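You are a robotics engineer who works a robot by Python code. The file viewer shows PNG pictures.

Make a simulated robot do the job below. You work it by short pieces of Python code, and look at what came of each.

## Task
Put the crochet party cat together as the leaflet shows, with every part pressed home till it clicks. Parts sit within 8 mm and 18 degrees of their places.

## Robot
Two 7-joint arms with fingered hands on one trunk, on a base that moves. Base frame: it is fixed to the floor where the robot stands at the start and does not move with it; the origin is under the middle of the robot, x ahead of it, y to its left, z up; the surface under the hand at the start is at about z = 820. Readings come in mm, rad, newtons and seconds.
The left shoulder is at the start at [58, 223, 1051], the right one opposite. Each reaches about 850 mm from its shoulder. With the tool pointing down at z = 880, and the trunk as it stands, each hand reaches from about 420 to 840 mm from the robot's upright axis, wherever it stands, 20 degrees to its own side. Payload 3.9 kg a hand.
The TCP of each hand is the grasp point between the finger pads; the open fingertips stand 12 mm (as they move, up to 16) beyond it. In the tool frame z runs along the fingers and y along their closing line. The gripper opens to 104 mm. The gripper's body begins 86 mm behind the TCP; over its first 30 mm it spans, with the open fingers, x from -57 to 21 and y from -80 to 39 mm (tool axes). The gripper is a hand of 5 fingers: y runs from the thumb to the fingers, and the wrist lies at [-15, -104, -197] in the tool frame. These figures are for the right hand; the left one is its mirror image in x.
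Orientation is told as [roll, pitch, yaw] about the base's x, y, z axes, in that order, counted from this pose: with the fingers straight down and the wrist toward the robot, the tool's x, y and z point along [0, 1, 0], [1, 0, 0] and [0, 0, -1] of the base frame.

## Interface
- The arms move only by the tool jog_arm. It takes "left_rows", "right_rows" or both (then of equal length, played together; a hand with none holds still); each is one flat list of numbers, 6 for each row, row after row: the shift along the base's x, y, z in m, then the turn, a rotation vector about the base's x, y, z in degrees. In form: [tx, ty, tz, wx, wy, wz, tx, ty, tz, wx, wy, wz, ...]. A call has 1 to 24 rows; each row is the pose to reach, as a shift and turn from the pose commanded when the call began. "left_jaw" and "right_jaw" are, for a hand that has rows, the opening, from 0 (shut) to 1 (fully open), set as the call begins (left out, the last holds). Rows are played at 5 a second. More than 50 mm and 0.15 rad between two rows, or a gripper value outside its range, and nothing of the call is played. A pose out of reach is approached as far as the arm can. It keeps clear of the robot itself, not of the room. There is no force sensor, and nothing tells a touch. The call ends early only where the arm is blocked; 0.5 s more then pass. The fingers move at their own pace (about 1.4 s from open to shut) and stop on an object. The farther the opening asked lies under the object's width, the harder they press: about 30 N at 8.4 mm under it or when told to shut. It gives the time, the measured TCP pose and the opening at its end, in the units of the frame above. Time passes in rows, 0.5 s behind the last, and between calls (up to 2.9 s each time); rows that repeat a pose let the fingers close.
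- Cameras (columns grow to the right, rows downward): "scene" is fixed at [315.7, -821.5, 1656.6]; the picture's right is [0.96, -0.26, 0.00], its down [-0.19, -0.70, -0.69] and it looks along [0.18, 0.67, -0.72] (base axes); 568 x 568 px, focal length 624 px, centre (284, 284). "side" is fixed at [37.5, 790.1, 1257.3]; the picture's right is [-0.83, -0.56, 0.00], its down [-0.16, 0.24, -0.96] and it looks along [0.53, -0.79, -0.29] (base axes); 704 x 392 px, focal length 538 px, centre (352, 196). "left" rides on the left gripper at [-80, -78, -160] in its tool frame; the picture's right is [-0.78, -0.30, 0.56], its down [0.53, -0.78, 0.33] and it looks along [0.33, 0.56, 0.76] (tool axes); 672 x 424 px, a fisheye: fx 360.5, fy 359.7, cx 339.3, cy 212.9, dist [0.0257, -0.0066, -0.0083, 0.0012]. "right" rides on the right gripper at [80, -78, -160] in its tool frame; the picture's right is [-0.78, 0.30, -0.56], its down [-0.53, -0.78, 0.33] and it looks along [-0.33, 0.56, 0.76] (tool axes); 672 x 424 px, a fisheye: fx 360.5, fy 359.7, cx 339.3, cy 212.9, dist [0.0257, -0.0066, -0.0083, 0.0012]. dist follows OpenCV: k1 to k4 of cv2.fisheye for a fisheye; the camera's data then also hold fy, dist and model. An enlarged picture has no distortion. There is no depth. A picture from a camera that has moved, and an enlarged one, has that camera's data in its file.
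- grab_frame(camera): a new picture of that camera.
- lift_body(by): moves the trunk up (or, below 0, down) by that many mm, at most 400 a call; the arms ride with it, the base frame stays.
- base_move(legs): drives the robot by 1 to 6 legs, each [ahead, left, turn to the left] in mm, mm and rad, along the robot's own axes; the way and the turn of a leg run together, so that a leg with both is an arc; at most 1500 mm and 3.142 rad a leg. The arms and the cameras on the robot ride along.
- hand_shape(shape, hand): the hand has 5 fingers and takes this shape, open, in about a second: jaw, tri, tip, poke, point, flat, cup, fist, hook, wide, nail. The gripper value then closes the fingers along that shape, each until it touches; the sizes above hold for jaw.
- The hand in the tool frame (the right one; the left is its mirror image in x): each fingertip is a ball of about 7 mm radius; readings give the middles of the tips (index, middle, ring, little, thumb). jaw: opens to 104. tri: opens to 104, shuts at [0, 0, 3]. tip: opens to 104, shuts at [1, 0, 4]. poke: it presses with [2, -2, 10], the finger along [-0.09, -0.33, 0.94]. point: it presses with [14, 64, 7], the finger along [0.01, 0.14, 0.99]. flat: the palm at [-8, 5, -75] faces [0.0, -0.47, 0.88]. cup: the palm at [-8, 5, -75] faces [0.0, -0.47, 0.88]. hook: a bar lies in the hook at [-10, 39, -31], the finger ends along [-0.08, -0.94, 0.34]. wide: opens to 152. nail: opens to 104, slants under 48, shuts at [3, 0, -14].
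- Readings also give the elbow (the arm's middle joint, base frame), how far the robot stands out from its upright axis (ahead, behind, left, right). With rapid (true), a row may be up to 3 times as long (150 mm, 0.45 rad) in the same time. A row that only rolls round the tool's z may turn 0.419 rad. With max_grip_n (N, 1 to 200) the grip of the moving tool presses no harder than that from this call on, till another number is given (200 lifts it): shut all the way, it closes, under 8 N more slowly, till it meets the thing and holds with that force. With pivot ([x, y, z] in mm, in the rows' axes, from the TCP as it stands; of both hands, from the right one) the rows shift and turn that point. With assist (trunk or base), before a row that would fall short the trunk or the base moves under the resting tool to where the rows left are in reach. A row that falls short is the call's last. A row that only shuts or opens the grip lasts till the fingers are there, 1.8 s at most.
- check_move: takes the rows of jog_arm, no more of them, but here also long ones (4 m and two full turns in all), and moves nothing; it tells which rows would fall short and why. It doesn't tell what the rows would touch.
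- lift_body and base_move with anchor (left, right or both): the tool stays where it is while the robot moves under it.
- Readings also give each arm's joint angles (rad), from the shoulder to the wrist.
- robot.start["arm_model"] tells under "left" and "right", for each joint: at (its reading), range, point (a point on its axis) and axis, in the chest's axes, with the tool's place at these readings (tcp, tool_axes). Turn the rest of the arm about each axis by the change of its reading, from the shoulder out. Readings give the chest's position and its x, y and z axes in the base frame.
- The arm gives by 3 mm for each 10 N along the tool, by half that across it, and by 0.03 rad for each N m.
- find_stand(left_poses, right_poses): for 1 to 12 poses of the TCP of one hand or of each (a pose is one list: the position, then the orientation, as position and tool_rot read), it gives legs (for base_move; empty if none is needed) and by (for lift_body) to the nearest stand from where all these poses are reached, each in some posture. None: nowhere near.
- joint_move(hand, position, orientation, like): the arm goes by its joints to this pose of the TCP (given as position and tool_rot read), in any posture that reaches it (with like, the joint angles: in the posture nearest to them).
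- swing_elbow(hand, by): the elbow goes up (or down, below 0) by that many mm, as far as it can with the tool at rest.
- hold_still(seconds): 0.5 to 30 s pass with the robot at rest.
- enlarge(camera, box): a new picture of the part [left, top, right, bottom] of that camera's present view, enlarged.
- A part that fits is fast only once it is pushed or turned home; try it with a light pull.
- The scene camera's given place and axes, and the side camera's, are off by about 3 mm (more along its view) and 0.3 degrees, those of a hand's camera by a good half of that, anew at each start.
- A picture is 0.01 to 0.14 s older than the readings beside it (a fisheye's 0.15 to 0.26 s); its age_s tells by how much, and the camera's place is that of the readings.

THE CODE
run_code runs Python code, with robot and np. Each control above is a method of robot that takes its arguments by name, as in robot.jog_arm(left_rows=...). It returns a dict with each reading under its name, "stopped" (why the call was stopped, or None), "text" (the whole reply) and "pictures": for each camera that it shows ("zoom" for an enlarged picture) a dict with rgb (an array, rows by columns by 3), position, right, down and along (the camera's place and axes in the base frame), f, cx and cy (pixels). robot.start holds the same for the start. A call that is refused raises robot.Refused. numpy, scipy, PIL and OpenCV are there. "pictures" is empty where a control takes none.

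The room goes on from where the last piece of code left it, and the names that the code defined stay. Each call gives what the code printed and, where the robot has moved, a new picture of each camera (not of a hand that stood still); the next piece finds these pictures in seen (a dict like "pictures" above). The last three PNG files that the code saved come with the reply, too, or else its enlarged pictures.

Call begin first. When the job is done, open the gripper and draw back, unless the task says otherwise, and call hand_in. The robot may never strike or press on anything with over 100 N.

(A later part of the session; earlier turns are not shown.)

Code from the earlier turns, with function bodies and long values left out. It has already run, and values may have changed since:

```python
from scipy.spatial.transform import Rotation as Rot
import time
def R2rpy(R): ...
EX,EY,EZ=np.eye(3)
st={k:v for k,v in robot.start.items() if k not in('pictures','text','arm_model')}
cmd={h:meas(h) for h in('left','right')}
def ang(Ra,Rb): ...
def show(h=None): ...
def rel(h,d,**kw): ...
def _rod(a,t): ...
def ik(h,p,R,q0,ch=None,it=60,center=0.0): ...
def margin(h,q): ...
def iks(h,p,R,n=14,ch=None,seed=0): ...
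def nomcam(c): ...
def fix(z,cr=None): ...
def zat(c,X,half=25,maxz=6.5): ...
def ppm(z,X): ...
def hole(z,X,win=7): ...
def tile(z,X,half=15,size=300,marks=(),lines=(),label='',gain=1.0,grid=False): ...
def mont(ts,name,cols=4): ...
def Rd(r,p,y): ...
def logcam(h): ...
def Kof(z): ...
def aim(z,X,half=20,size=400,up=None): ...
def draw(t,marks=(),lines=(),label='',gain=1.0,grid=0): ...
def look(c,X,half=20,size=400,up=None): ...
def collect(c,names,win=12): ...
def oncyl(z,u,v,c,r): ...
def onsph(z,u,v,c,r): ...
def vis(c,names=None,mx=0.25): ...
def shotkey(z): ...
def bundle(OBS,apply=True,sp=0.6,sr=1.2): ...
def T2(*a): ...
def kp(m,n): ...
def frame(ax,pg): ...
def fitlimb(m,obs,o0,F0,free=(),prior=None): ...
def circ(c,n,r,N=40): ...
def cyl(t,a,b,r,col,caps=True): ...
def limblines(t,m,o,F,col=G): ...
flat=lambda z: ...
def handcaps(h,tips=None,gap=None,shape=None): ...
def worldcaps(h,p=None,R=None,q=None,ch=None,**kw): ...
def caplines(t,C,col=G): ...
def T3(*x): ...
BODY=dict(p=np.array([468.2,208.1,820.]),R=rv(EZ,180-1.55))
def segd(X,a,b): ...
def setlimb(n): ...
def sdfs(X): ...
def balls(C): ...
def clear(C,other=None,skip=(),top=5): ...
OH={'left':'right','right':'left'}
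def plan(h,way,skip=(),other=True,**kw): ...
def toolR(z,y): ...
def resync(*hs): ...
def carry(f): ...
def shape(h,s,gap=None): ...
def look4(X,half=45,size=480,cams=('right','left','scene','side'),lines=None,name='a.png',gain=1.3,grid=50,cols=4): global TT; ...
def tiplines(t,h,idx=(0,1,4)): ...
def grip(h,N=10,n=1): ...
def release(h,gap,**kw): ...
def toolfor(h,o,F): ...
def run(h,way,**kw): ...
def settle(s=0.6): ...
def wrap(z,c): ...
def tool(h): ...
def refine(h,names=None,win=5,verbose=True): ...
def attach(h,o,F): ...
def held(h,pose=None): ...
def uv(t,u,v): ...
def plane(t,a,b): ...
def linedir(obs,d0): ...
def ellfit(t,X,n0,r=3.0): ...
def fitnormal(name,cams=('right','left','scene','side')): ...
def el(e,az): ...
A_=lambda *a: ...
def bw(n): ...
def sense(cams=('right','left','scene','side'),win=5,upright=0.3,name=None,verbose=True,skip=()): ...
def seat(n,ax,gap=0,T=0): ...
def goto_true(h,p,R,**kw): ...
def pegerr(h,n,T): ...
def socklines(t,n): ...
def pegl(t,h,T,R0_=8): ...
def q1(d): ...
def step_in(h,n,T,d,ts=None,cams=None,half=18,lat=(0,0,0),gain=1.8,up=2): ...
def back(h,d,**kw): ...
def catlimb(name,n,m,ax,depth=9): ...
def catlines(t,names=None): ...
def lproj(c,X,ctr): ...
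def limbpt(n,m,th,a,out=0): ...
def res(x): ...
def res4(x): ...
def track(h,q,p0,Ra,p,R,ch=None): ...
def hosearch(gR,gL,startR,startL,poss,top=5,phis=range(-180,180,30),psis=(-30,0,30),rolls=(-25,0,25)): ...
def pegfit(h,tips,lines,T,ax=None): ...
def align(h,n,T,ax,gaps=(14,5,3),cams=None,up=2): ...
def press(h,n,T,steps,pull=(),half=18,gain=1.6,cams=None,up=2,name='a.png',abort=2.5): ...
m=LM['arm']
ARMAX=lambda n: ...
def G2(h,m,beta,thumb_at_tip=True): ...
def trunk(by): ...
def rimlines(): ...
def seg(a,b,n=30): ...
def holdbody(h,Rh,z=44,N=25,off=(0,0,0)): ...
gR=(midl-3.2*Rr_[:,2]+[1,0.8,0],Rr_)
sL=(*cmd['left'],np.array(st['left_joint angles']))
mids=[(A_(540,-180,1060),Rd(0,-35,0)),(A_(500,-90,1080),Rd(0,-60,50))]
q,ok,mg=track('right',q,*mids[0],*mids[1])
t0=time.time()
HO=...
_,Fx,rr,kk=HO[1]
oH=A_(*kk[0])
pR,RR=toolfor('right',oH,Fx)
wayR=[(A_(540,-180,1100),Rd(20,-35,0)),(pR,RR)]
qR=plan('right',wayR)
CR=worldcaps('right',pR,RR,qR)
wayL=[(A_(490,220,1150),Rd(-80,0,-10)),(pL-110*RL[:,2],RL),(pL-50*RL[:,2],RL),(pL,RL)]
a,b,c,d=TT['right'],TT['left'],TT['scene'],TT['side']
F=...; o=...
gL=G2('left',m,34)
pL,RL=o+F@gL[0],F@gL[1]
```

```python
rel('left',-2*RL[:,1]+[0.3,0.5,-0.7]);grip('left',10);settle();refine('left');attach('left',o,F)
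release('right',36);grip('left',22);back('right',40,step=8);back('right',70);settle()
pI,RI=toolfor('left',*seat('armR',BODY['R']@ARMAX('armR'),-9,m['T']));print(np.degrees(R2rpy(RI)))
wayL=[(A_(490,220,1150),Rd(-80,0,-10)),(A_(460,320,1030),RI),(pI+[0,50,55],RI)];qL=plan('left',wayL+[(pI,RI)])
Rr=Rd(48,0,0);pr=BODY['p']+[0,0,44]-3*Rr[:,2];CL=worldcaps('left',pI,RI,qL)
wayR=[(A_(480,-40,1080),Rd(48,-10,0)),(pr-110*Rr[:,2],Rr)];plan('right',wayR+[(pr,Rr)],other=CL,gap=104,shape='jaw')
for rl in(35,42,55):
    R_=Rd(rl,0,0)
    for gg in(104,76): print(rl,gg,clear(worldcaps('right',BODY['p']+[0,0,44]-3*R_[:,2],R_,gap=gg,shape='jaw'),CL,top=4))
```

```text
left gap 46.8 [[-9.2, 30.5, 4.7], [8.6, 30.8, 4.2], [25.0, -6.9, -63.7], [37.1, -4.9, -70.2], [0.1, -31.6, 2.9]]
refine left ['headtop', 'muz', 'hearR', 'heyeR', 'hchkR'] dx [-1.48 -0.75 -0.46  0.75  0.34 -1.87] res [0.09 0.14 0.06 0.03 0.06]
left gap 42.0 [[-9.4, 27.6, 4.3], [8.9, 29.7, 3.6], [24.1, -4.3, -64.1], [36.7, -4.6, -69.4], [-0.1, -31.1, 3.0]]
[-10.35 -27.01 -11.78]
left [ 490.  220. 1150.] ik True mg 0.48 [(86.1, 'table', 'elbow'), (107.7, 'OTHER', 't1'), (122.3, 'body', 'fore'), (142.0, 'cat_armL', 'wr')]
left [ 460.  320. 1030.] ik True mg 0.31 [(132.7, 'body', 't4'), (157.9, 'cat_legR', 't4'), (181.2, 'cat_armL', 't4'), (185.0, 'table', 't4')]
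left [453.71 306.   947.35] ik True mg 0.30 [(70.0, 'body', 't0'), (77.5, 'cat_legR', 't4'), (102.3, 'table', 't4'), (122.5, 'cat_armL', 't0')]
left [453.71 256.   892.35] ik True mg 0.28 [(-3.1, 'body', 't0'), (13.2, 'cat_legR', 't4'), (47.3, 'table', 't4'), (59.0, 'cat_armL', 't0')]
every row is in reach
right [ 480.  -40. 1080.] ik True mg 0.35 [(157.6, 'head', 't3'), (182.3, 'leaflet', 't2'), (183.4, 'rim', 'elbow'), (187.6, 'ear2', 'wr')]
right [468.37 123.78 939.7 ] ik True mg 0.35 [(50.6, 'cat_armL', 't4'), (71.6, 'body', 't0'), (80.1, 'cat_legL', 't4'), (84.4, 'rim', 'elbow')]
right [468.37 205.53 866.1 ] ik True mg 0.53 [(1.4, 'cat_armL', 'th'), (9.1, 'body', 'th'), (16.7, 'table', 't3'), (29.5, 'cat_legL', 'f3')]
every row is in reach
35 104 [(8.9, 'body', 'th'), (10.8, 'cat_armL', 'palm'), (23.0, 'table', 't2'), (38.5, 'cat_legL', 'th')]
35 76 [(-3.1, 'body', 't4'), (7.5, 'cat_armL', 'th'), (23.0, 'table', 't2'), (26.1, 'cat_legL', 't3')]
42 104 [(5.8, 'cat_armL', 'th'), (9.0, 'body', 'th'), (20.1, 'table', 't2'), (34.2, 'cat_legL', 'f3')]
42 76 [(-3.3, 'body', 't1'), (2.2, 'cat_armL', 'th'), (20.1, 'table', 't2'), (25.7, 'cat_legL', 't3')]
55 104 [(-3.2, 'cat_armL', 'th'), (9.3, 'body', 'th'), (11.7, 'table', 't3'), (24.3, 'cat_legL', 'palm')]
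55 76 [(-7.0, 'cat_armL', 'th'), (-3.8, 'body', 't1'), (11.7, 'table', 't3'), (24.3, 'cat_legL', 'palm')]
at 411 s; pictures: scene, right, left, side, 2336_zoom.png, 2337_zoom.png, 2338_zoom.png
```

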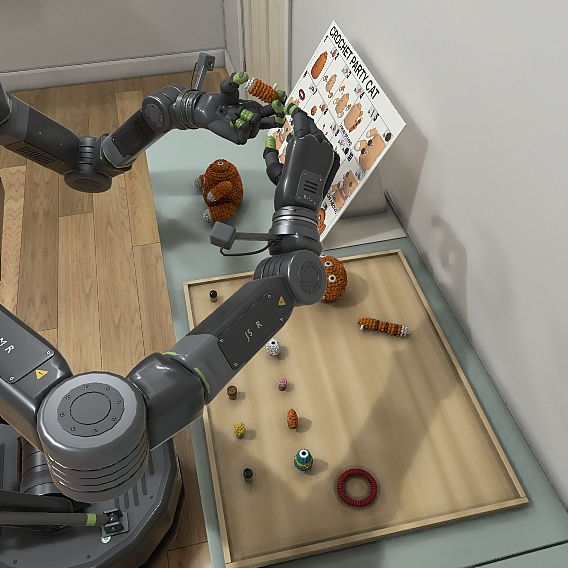

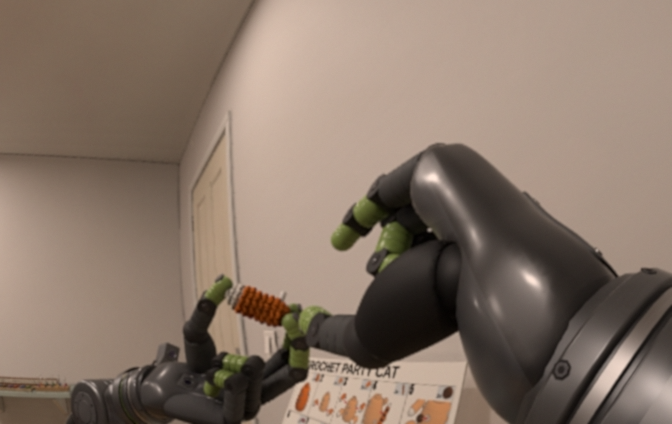

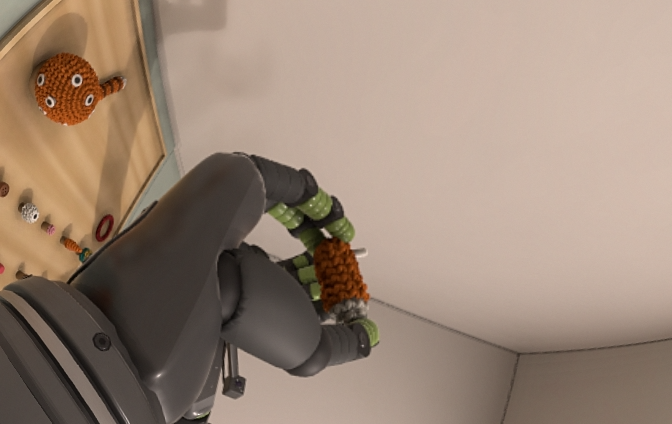

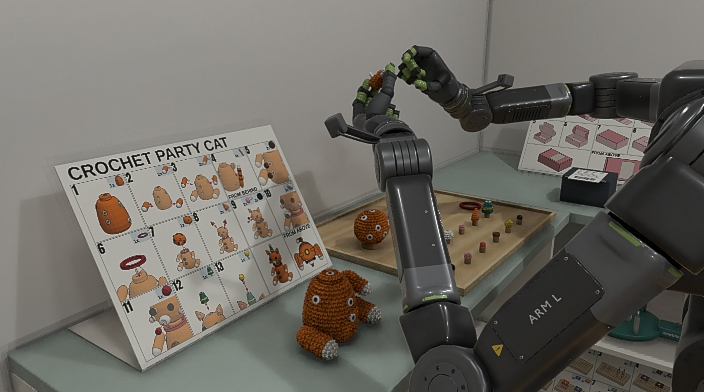

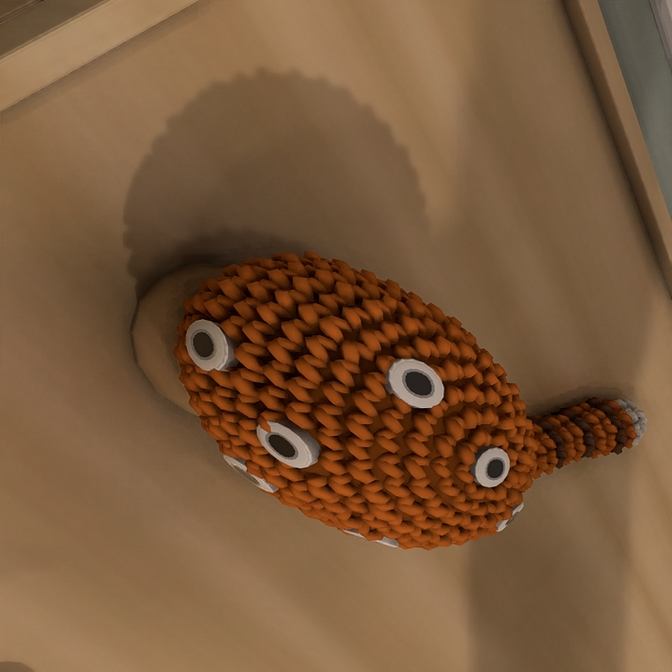

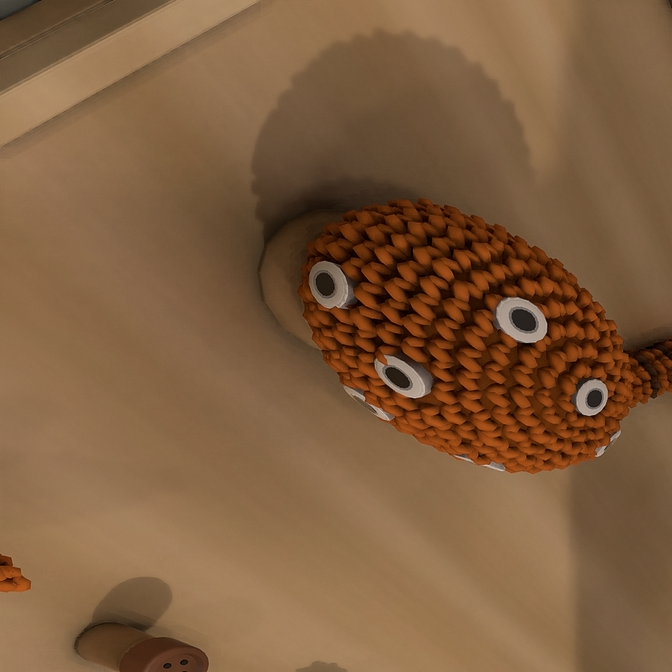

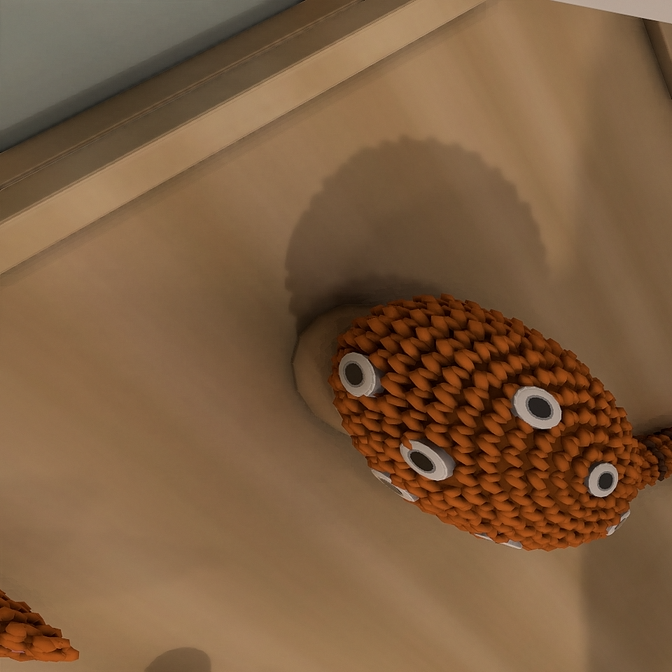

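```python
Rr=Rd(36,0,0);pr=BODY['p']+[0,0,47]-3*Rr[:,2]
run('left',wayL[:2]);run('right',[(A_(480,-40,1080),Rd(40,-10,0))]);shape('right','jaw',104);run('left',wayL[2:]);run('right',[(pr-115*Rr[:,2],Rr)]);settle();print(st['left_elbow'],st['right_elbow']);sense()
o,F=held('left')
look4(o+F[:,0]*12+F[:,1]*3,36,450,lines=lambda t:limblines(t,m,o,F));TA=TT
look4(o+F[:,1]*14,16,480,name='b.png');
```

```text
[21.2, 524.4, 1019.3] [336.2, -288.2, 1057.9]
seen right:neck right:btnU left:neck left:armR left:btnU left:btnD side:btnU side:btnD +2 static
body [468.4  207.66 819.99] rpy [  0.07  -0.05 179.52] moved [ 0.03 -0.1  -0.1  -0.1   0.04 -0.13] {'right': [2.07, -1.9, 1.01], 'left': [-0.0, 2.87, -0.69]}
at 427 s; pictures: scene, right, left, side, z.png, a.png, b.png
```

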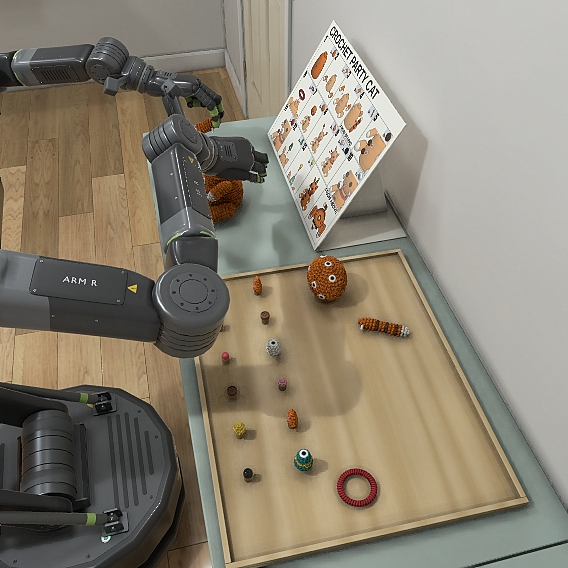

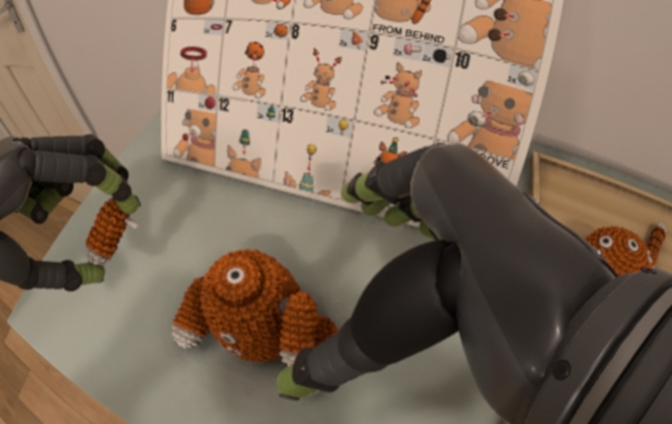

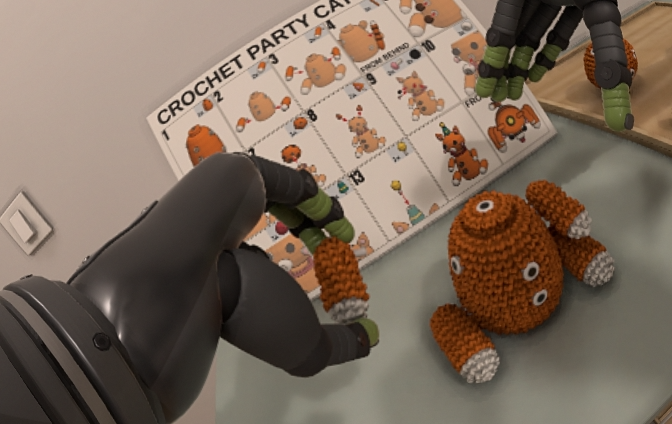

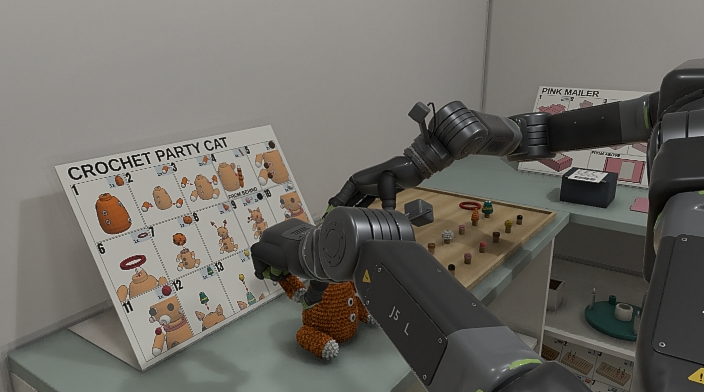

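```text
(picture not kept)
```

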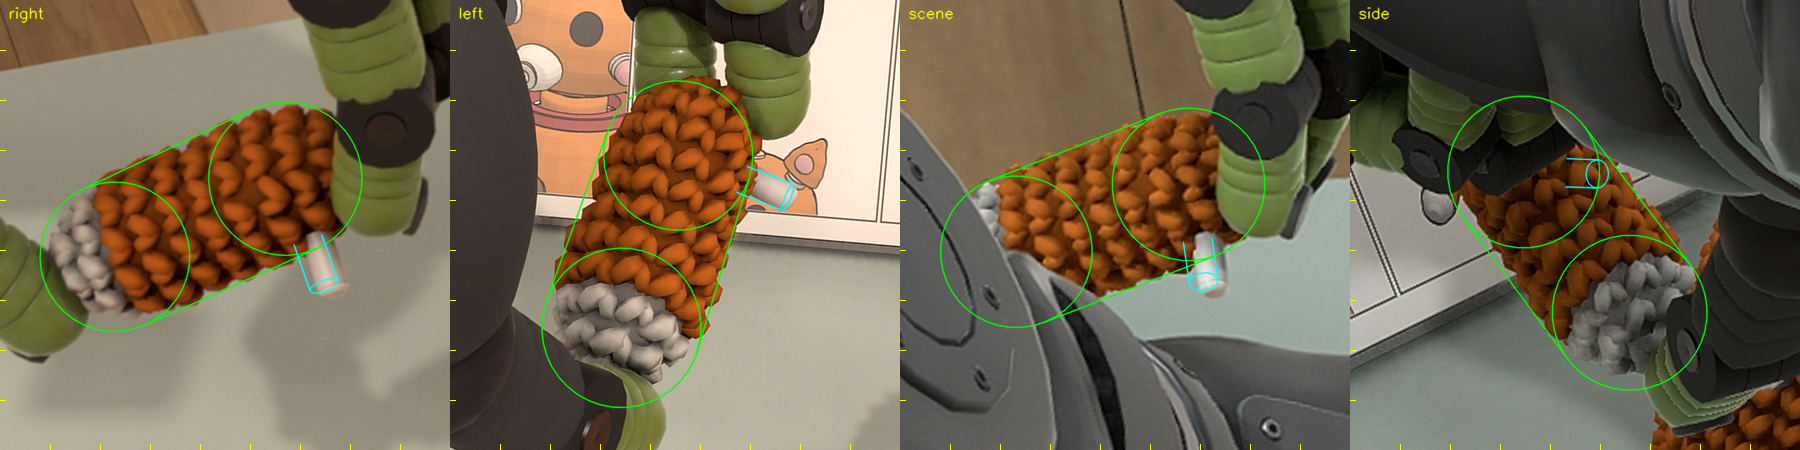

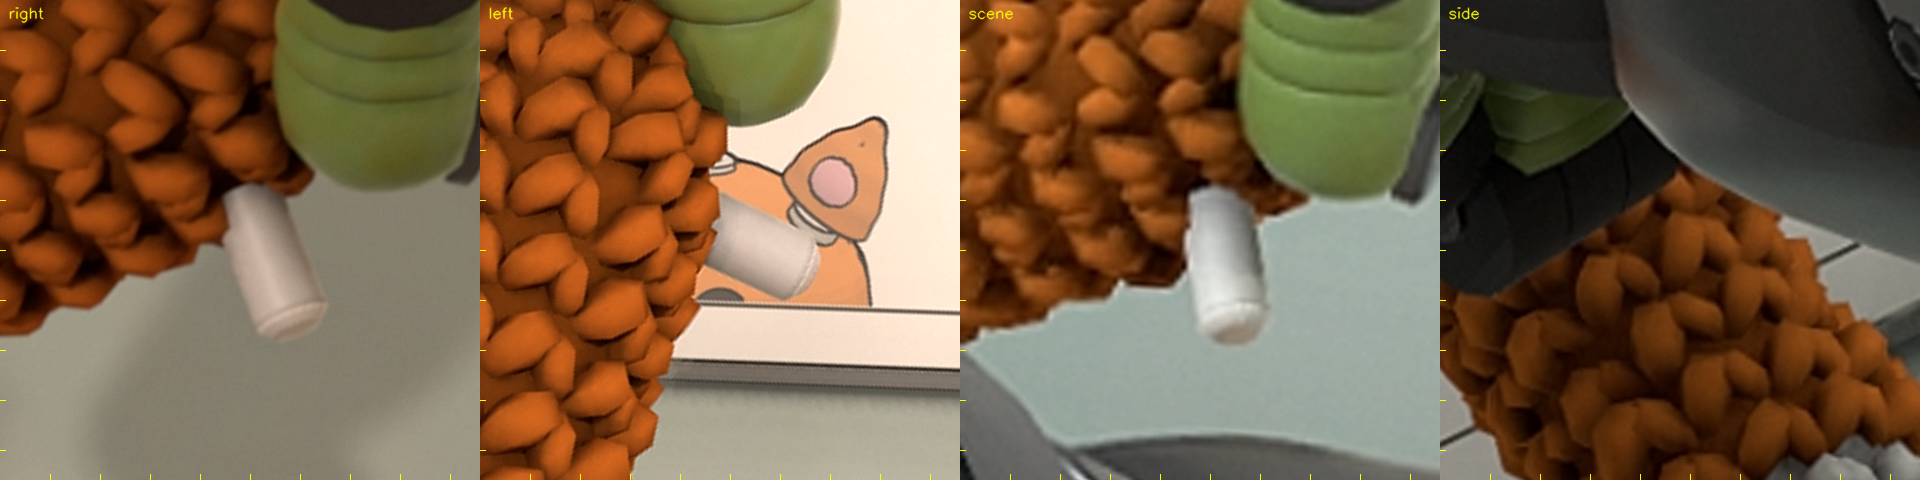

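```python
o2,F2=fitlimb(m,[(TA['right'],'A',290,180),(TA['right'],'B',124,250),(TA['left'],'A',683,155),(TA['left'],'B',630,318),(TA['scene'],'A',1192,186),(TA['side'],'B',1630,308),(TT['left'],'tip',811,274),(TT['right'],'tip',297,328)],o,F)
pegfit('left',{'right':(297,328),'left':(811,274),'scene':(1235,330)},{'right':((259,220),(292,316)),'left':((712,229),(802,270)),'scene':((1222,215),(1233,315))},m['T'],F2[:,0])
pI,RI=toolfor('left',*seat('armR',BODY['R']@ARMAX('armR'),-9,m['T']));print(clear(worldcaps('left',pI,RI)))
holdbody('right',Rr,z=47)
def align(h,n,T,ax,gaps=(14,5,3),cams=None,up=2):
    for i,g in enumerate(gaps):
        p,R=toolfor(h,*seat(n,BODY['R']@ax,g,T))
        if i>0:
            nn=bw(n)[1];d=p-tool(h)[0];p=p-0.35*(d-(d@nn)*nn)
        goto_true(h,p,R,step=12,dstep=3);settle()
        sense(cams=cams or (h,OH[h],'scene'),upright=up,verbose=False);r=pegerr(h,n,T)
    return r
align('left','armR',m['T'],ARMAX('armR'),(25,11,3.5));print(st['left_elbow']);print(clear(worldcaps('left'),worldcaps('right')))
look4(bw('armR')[0]+bw('armR')[1]*5,20,450,lines=lambda t:socklines(t,'armR')+pegl(t,'left',m['T']),gain=1.6);
```

```text
o [469.49 304.26 951.53] ax [-0.87  0.2  -0.44] pg [ 0.02 -0.89 -0.46] maxres 0.47 {}
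tip [470.08 286.71 942.61] res {'right': np.float64(0.16), 'left': np.float64(0.2), 'scene': np.float64(0.06)}
dir [-0.03 -0.89 -0.45] res deg [-0.07  0.02  0.06]
change: tip [ 1.48 -0.97 -1.68] dir 6.0 ax.pg 2.5
[(0.3, 'body', 't0'), (13.3, 'cat_legR', 't4'), (46.7, 'table', 't4'), (63.0, 'cat_armL', 't0'), (88.9, 'cat_legL', 't0')]
right gap 81.5 [[6.2, 51.1, 5.6], [-10.8, 48.4, 4.2], [-27.1, 46.2, 0.1], [-43.0, 46.1, -14.3], [-0.4, -44.2, 3.5]]
right gap 76.1 [[6.0, 48.3, 5.8], [-10.8, 48.4, 4.2], [-27.1, 46.2, 0.1], [-43.0, 46.1, -14.3], [2.3, -40.2, 3.9]]
seen right:neck right:btnU left:neck left:armR left:btnU side:btnU +0 static
body [470.32 207.31 820.26] rpy [  0.87   0.47 177.56] moved [ 1.97 -0.27  0.28 -0.75 -0.52 -1.87] {'right': [0.29, -0.56, 1.85], 'left': [-0.42, 2.97, -1.11]}
gap 23.97 lateral [ 3.16 -0.1   0.19] angle 1.8 ax in body [ 0.88 -0.19 -0.43]
gap 10.44 lateral [ 1.46 -0.16  0.31] angle 0.7 ax in body [ 0.87 -0.17 -0.47]
gap 9.21 lateral [-5.12  0.12  4.37] angle 13.5 ax in body [ 0.9  -0.1  -0.43]
[14.1, 491.0, 955.7]
[(18.5, 'body', 't0'), (29.4, 'cat_legR', 't4'), (46.8, 'OTHER', 't4'), (51.4, 'table', 't4'), (78.4, 'cat_armL', 't0')]
at 440 s; pictures: scene, right, left, side, z.png, a.png
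```

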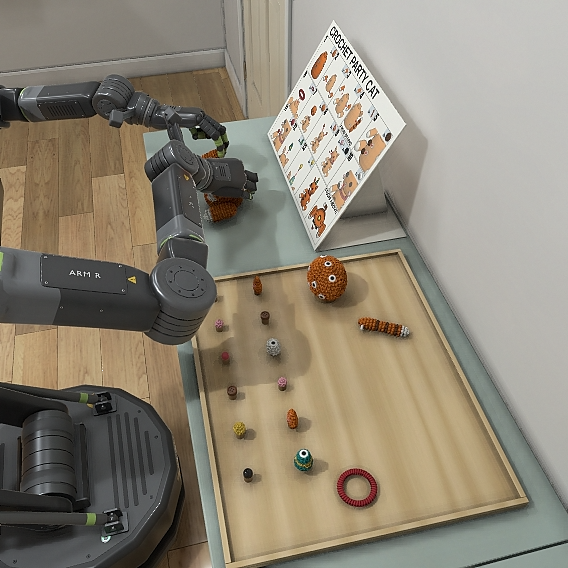

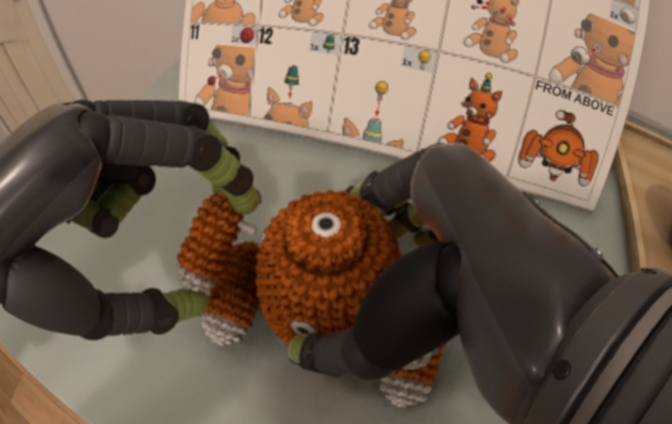

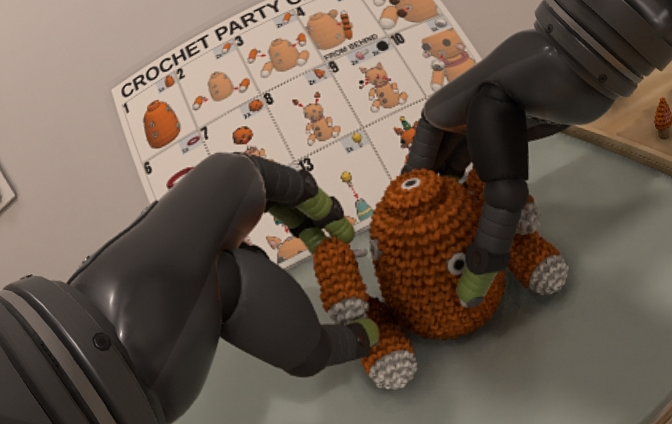

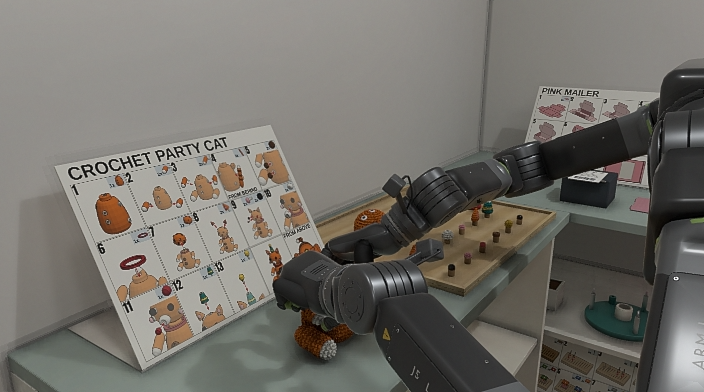

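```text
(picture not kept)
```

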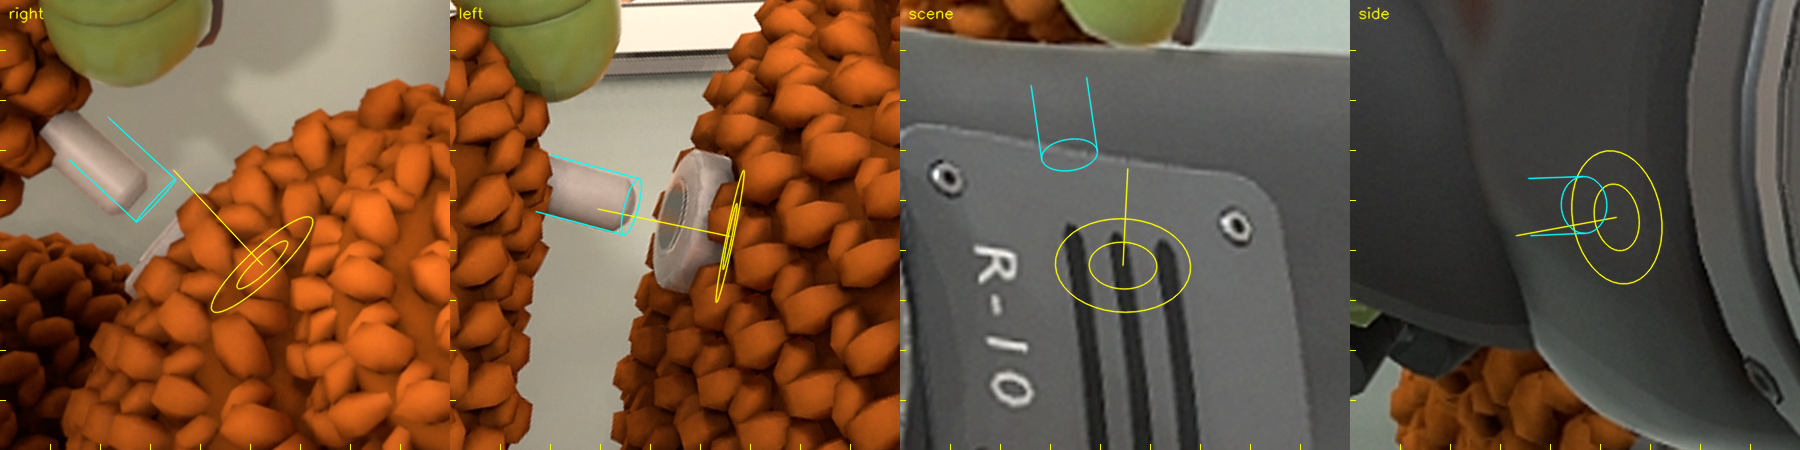

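```python
BODY.update(p=A_(470.3,207.3,820.2),R=Rot.from_euler('xyz',[0.87,0.47,177.56],degrees=True).as_matrix())
sense(upright=2,name='a.png',win=4);pegerr('left','armR',m['T'])
look4(bw('armR')[0]+bw('armR')[1]*5,20,450,cams=('right','left'),lines=lambda t:socklines(t,'armR')+pegl(t,'left',m['T']),gain=1.6,name='b.png');
```

```text
seen right:neck right:btnU left:neck left:btnU side:btnD +0 static
body [473.77 211.11 822.11] rpy [  -1.14    2.5  -179.61] moved [ 3.47  3.81  1.91  1.97 -2.06  2.89] {'right': [3.77, 0.26, 2.38], 'left': [1.51, 1.95, 0.85]}
gap 2.61 lateral [ 0.7   0.33 -0.78] angle 2.8 ax in body [ 0.88 -0.19 -0.43]
at 440 s; pictures: a.png, b.png
```

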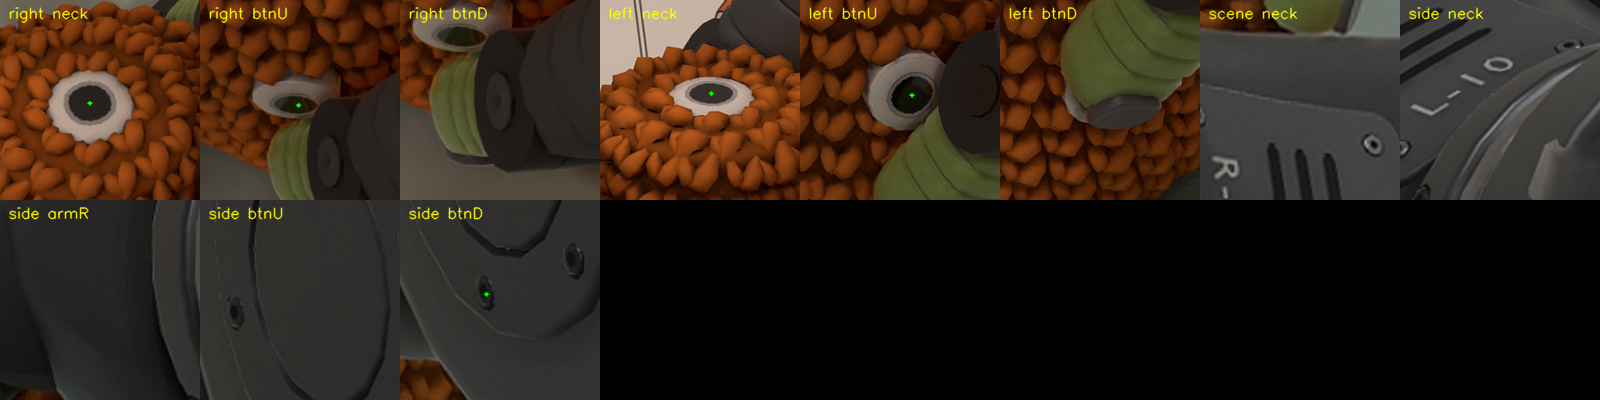

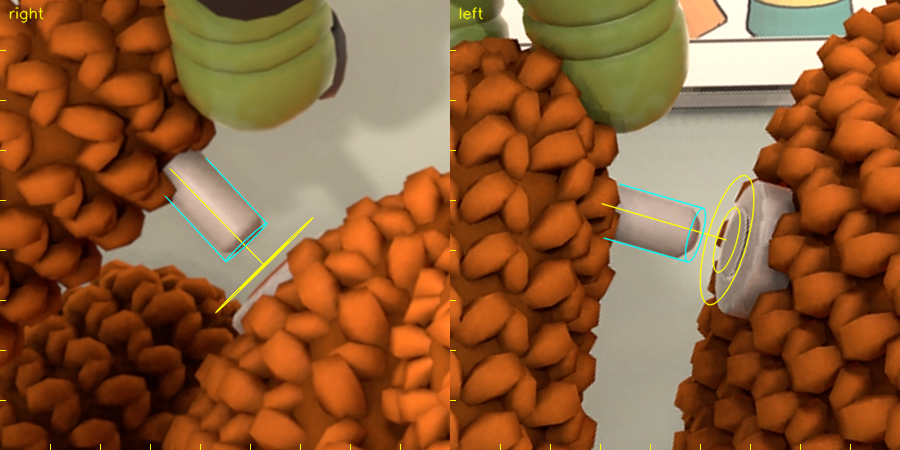

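```python
_hole0=hole
def hole(z,X,win=7):
    r=_hole0(z,X,win)
    if r is None: return None
    s=ppm(z,X);im=z['rgb'].astype(float);yy,xx=np.mgrid[:im.shape[0],:im.shape[1]];d=np.hypot(xx+.5-r[0],yy+.5-r[1])/s
    mn=im.min(2);mx=im.max(2);core=np.median(mn[d<max(0.5,r[3]*0.25)]);ring=np.percentile(mn[(d>3.2)&(d<5.8)],80)
    sat=((mx-mn)>0.45*mx)&(mx>25);col=sat[(d>6)&(d<11)].mean()
    if ring<1.5*core or ring<core+20: return None
    if col<0.15 and ring<110: return None
    return r
def sense2(h,n,**kw): sense(**kw)
BODY.update(p=A_(470.3,207.3,820.2),R=Rot.from_euler('xyz',[0.87,0.47,177.56],degrees=True).as_matrix())
_vis=vis
def vis(c,names=None,mx=0.25): return _vis(c,names,mx if mx>0.26 else 0.17)
sense(upright=1,name='a.png',win=4);pegerr('left','armR',m['T'])
look4(bw('armR')[0]+bw('armR')[1]*5,20,450,cams=('right','left'),lines=lambda t:socklines(t,'armR')+pegl(t,'left',m['T']),gain=1.6,name='b.png');
```

```text
seen right:neck right:btnU left:neck left:btnU +0 static
body [470.62 208.65 820.68] rpy [  0.01   1.2  178.84] moved [ 0.32  1.35  0.48  0.84 -0.76  1.29] {'right': [1.89, -0.43, 2.54], 'left': [0.67, 1.54, -0.46]}
gap 3.41 lateral [ 0.29  0.1  -0.26] angle 0.6 ax in body [ 0.88 -0.17 -0.45]
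at 440 s; pictures: a.png, b.png
```

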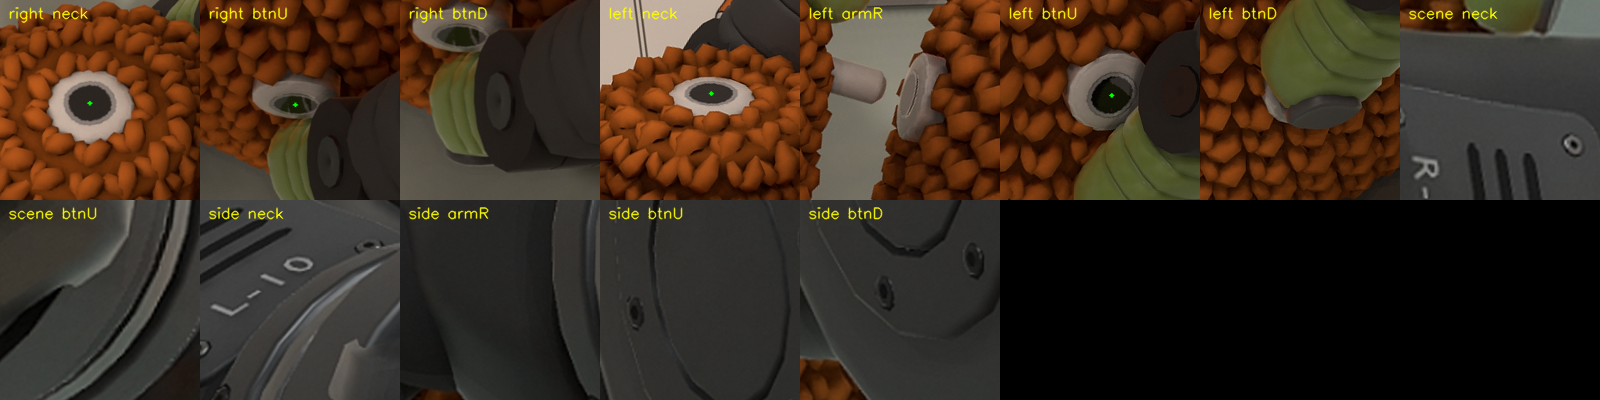

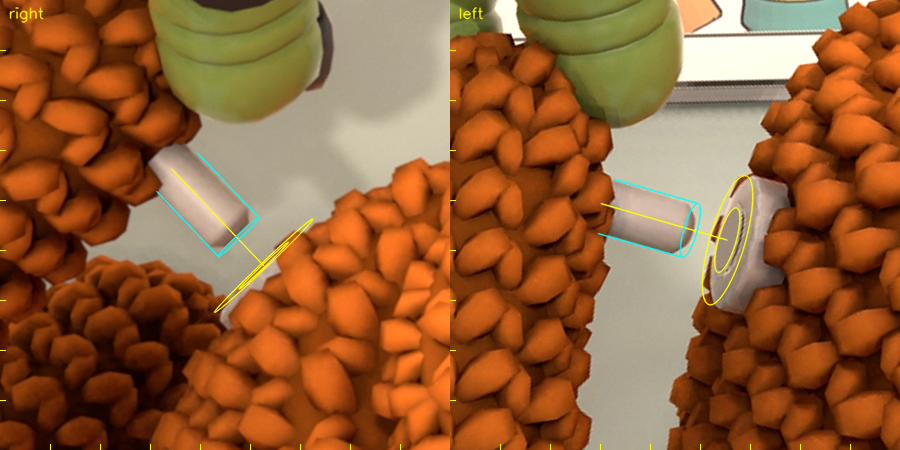

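```python
press('left','armR',m['T'],[2,2.5,3,3,2,2,1.5,1.5,1],pull=[4,3.5,2.5,1.5],up=1,cams=('left','right'))
```

```text
gap 3.41 lateral [ 0.29  0.1  -0.26] angle 0.6 ax in body [ 0.88 -0.17 -0.45]
cmd 1.4  gap 1.51  lat 0.3  socket moved 0.11  ang 0.6
cmd -1.1  gap -1.42  lat 0.5  socket moved 0.39  ang 0.6
cmd -4.1  gap -3.52  lat 0.5  socket moved 0.41  ang 0.5
cmd -7.1  gap -6.69  lat 0.3  socket moved 0.86  ang 0.6
cmd -9.1  gap -6.81  lat 0.2  socket moved 0.88  ang 0.8
cmd -11.1  gap -7.46  lat 0.4  socket moved 2.04  ang 1.4
cmd -12.6  gap -7.38  lat 0.5  socket moved 2.25  ang 1.7
cmd -14.1  gap -7.53  lat 0.6  socket moved 2.46  ang 1.9
cmd -15.1  gap -7.95  lat 0.7  socket moved 2.76  ang 2.0
cmd -11.1  gap -8.02  lat 0.4  socket moved 2.11  ang 1.2
cmd -7.6  gap -7.15  lat 0.5  socket moved 1.44  ang 0.6
cmd -5.1  gap -5.39  lat 0.7  socket moved 0.32  ang 0.9
cmd -3.6  gap -4.63  lat 0.4  socket moved 0.34  ang 1.1
at 455 s; pictures: scene, left, side, z.png, a.png
```

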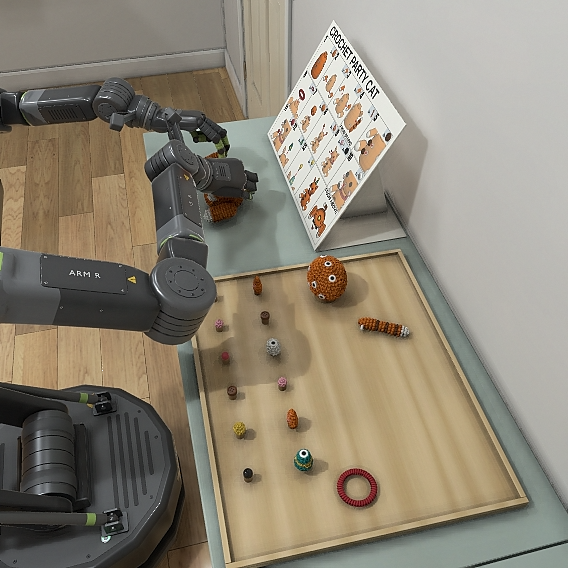

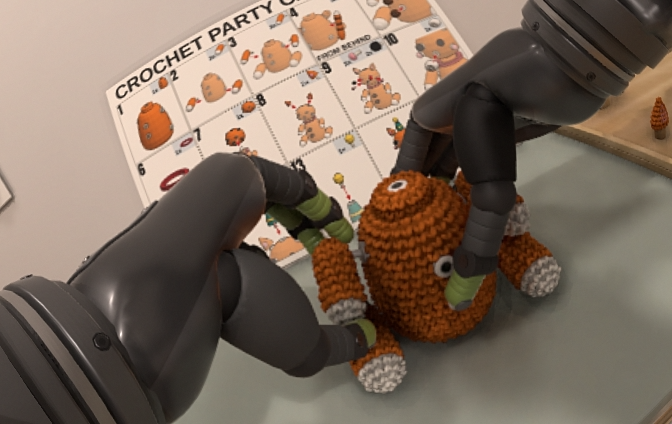

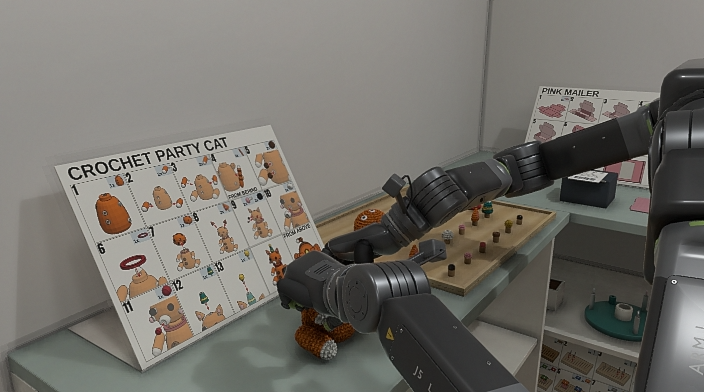

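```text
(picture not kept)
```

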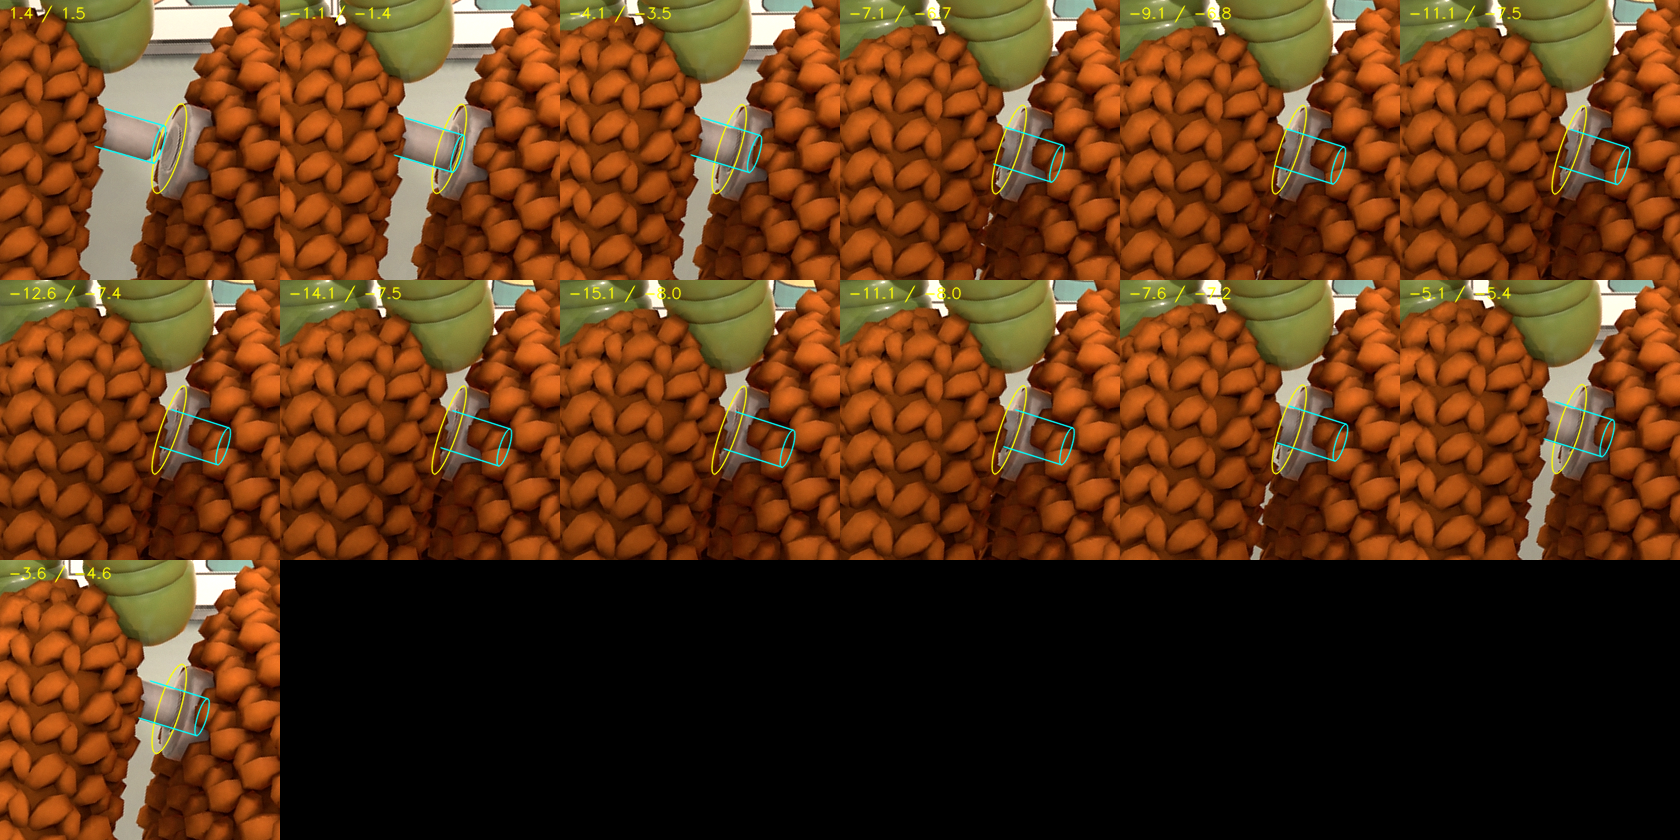

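```python
nn=bw('armR')[1];rel('left',-nn*8,step=2);settle();sense(upright=1,cams=('left','right'));pegerr('left','armR',m['T']);show()
print(st['left_fingertips']);print(clear(worldcaps('left',*tool('left'))))
p,R=tool('left');ti=p+R@np.array(st['left_fingertips'][0])
look4((ti+bw('armR')[0])/2,28,480,lines=lambda t:socklines(t,'armR')[:1]+pegl(t,'left',m['T']),gain=1.6);
```

```text
seen left:neck right:neck right:btnU +0 static
body [470.43 206.01 820.52] rpy [ -0.02   0.78 177.42] moved [ 0.56 -2.32 -0.14  0.02  0.04 -2.05] {'left': [1.64, 2.15, 1.21], 'right': [1.66, -2.14, 1.67]}
gap -7.75 lateral [ 0.37 -0.12  0.27] angle 1.5 ax in body [ 0.88 -0.15 -0.46]
left p [454.7 256.7 893. ] err [1.72 2.31 2.01] rerr [-0.17 -0.61  0.11] gap 40.9 q [-0.09  0.9  -0.01  2.19  0.77 -0.62  0.43]
right p [467.8 205.9 870.2] err [ 0.6  -1.08  0.41] rerr [ 0.29  0.21 -0.49] gap 73.6 q [ 1.18  0.06 -1.47  1.6   0.43 -1.1   1.87]
[[-8.4, 28.6, 4.6], [10.3, 30.1, 4.4], [24.1, -4.3, -64.1], [36.7, -4.6, -69.4], [1.1, -30.8, 2.5]]
[(1.7, 'body', 't0'), (12.8, 'cat_legR', 't4'), (46.6, 'table', 't4'), (64.2, 'cat_armL', 't0'), (90.2, 'cat_legL', 't0')]
at 457 s; pictures: scene, left, side, z.png, a.png
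```

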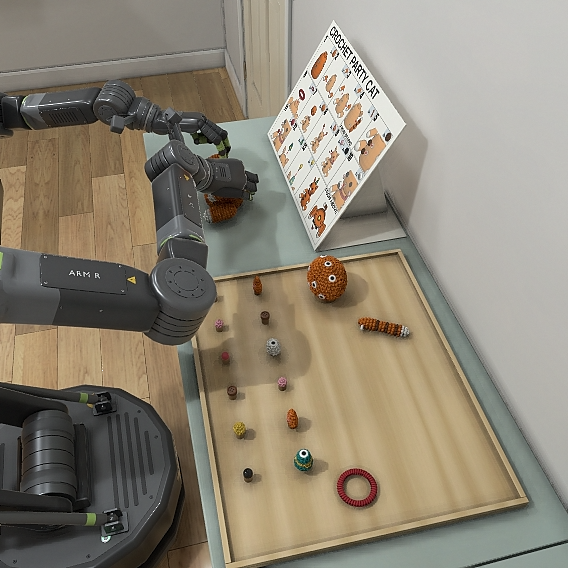

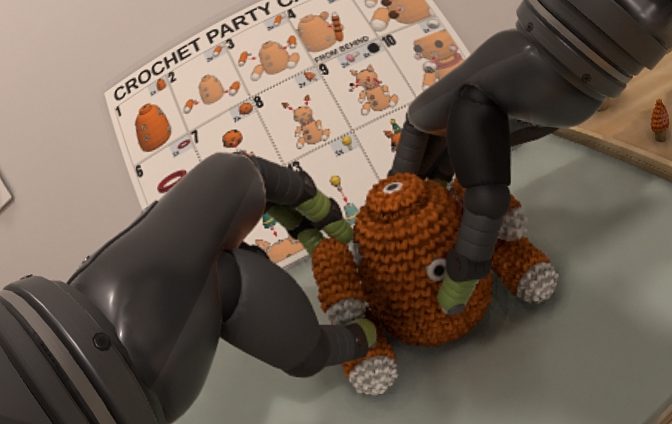

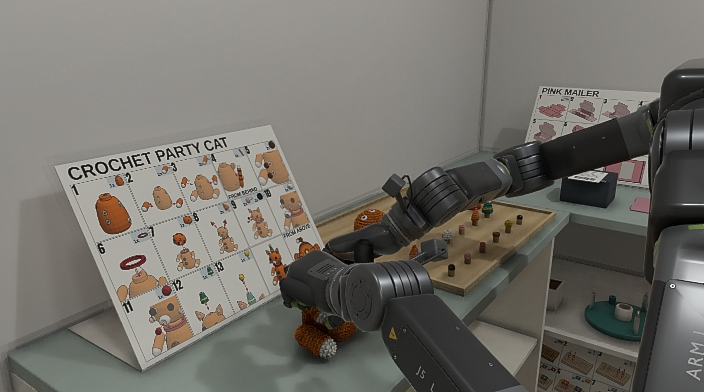

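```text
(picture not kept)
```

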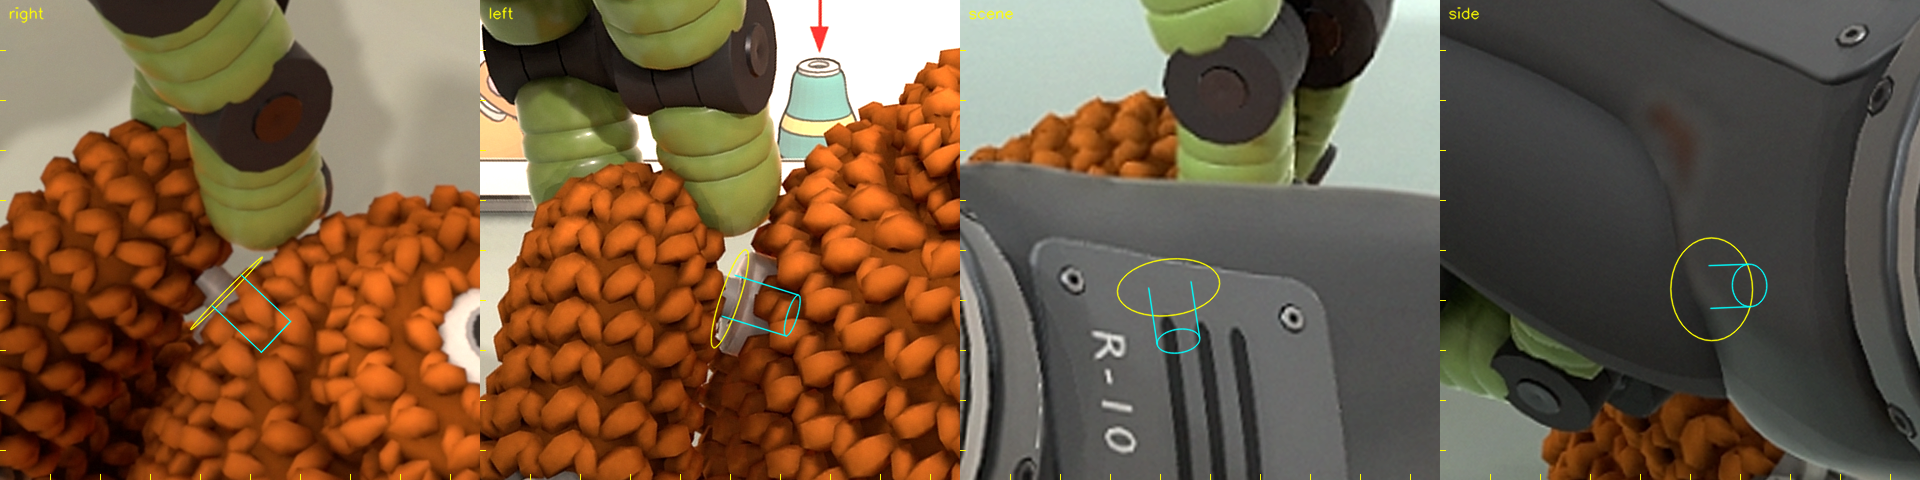

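```python
p,R=toolfor('left',*seat('armR',BODY['R']@ARMAX('armR'),-7.75,m['T']));goto_true('left',p,R,step=2,dstep=1);settle();sense(upright=1,cams=('left','right'),verbose=False)
def push_until(h,n,T,target=-9.0,maxd=9,d=1.5,cams=None,up=1,half=16,extra=1,view=None):
    ts=[];s0,nn=bw(n);tot=0;done=0
    while tot<maxd:
        rel(h,-nn*d,step=2);tot+=d;settle(0.5);sense(cams=cams or (h,OH[h],'scene'),upright=up,verbose=False,skip=(n,))
        o,F=held(h);s,n2=bw(n);dd=o+T*F[:,1]-s;g=dd@n2
        print('+%.1f gap %.2f lat %.1f socket moved %.2f ang %.1f give %.1f'%(tot,g,np.linalg.norm(dd-g*n2),-(s-s0)@nn,np.degrees(np.arccos(min(1,-F[:,1]@n2))),(tool(h)[0]-cmd[h][0])@nn))
        t=look(view or h,s+n2*3,half,280,EZ)
        if t is not None: ts.append(draw(t,lines=socklines(t,n)[:1],gain=1.6,label='%.1f'%g))
        if g<target: done+=1
        if done>extra: break
    mont(ts,'a.png',6)
push_until('left','armR',m['T'],-9.2,10.5,cams=('left','right'),view='right')
```

```text
+1.5 gap -7.11 lat 0.5 socket moved 0.49 ang 1.0 give 4.3
+3.0 gap -7.63 lat 1.8 socket moved 1.11 ang 0.6 give 4.6
+4.5 gap -7.49 lat 1.4 socket moved 1.17 ang 0.5 give 6.1
+6.0 gap -7.94 lat 2.0 socket moved 1.77 ang 0.4 give 6.6
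+7.5 gap -8.03 lat 1.6 socket moved 2.07 ang 0.2 give 7.6
+9.0 gap -8.29 lat 2.2 socket moved 2.60 ang 0.2 give 8.3
+10.5 gap -8.43 lat 1.7 socket moved 3.52 ang 0.2 give 8.7
at 465 s; pictures: scene, left, side, z.png, a.png
```

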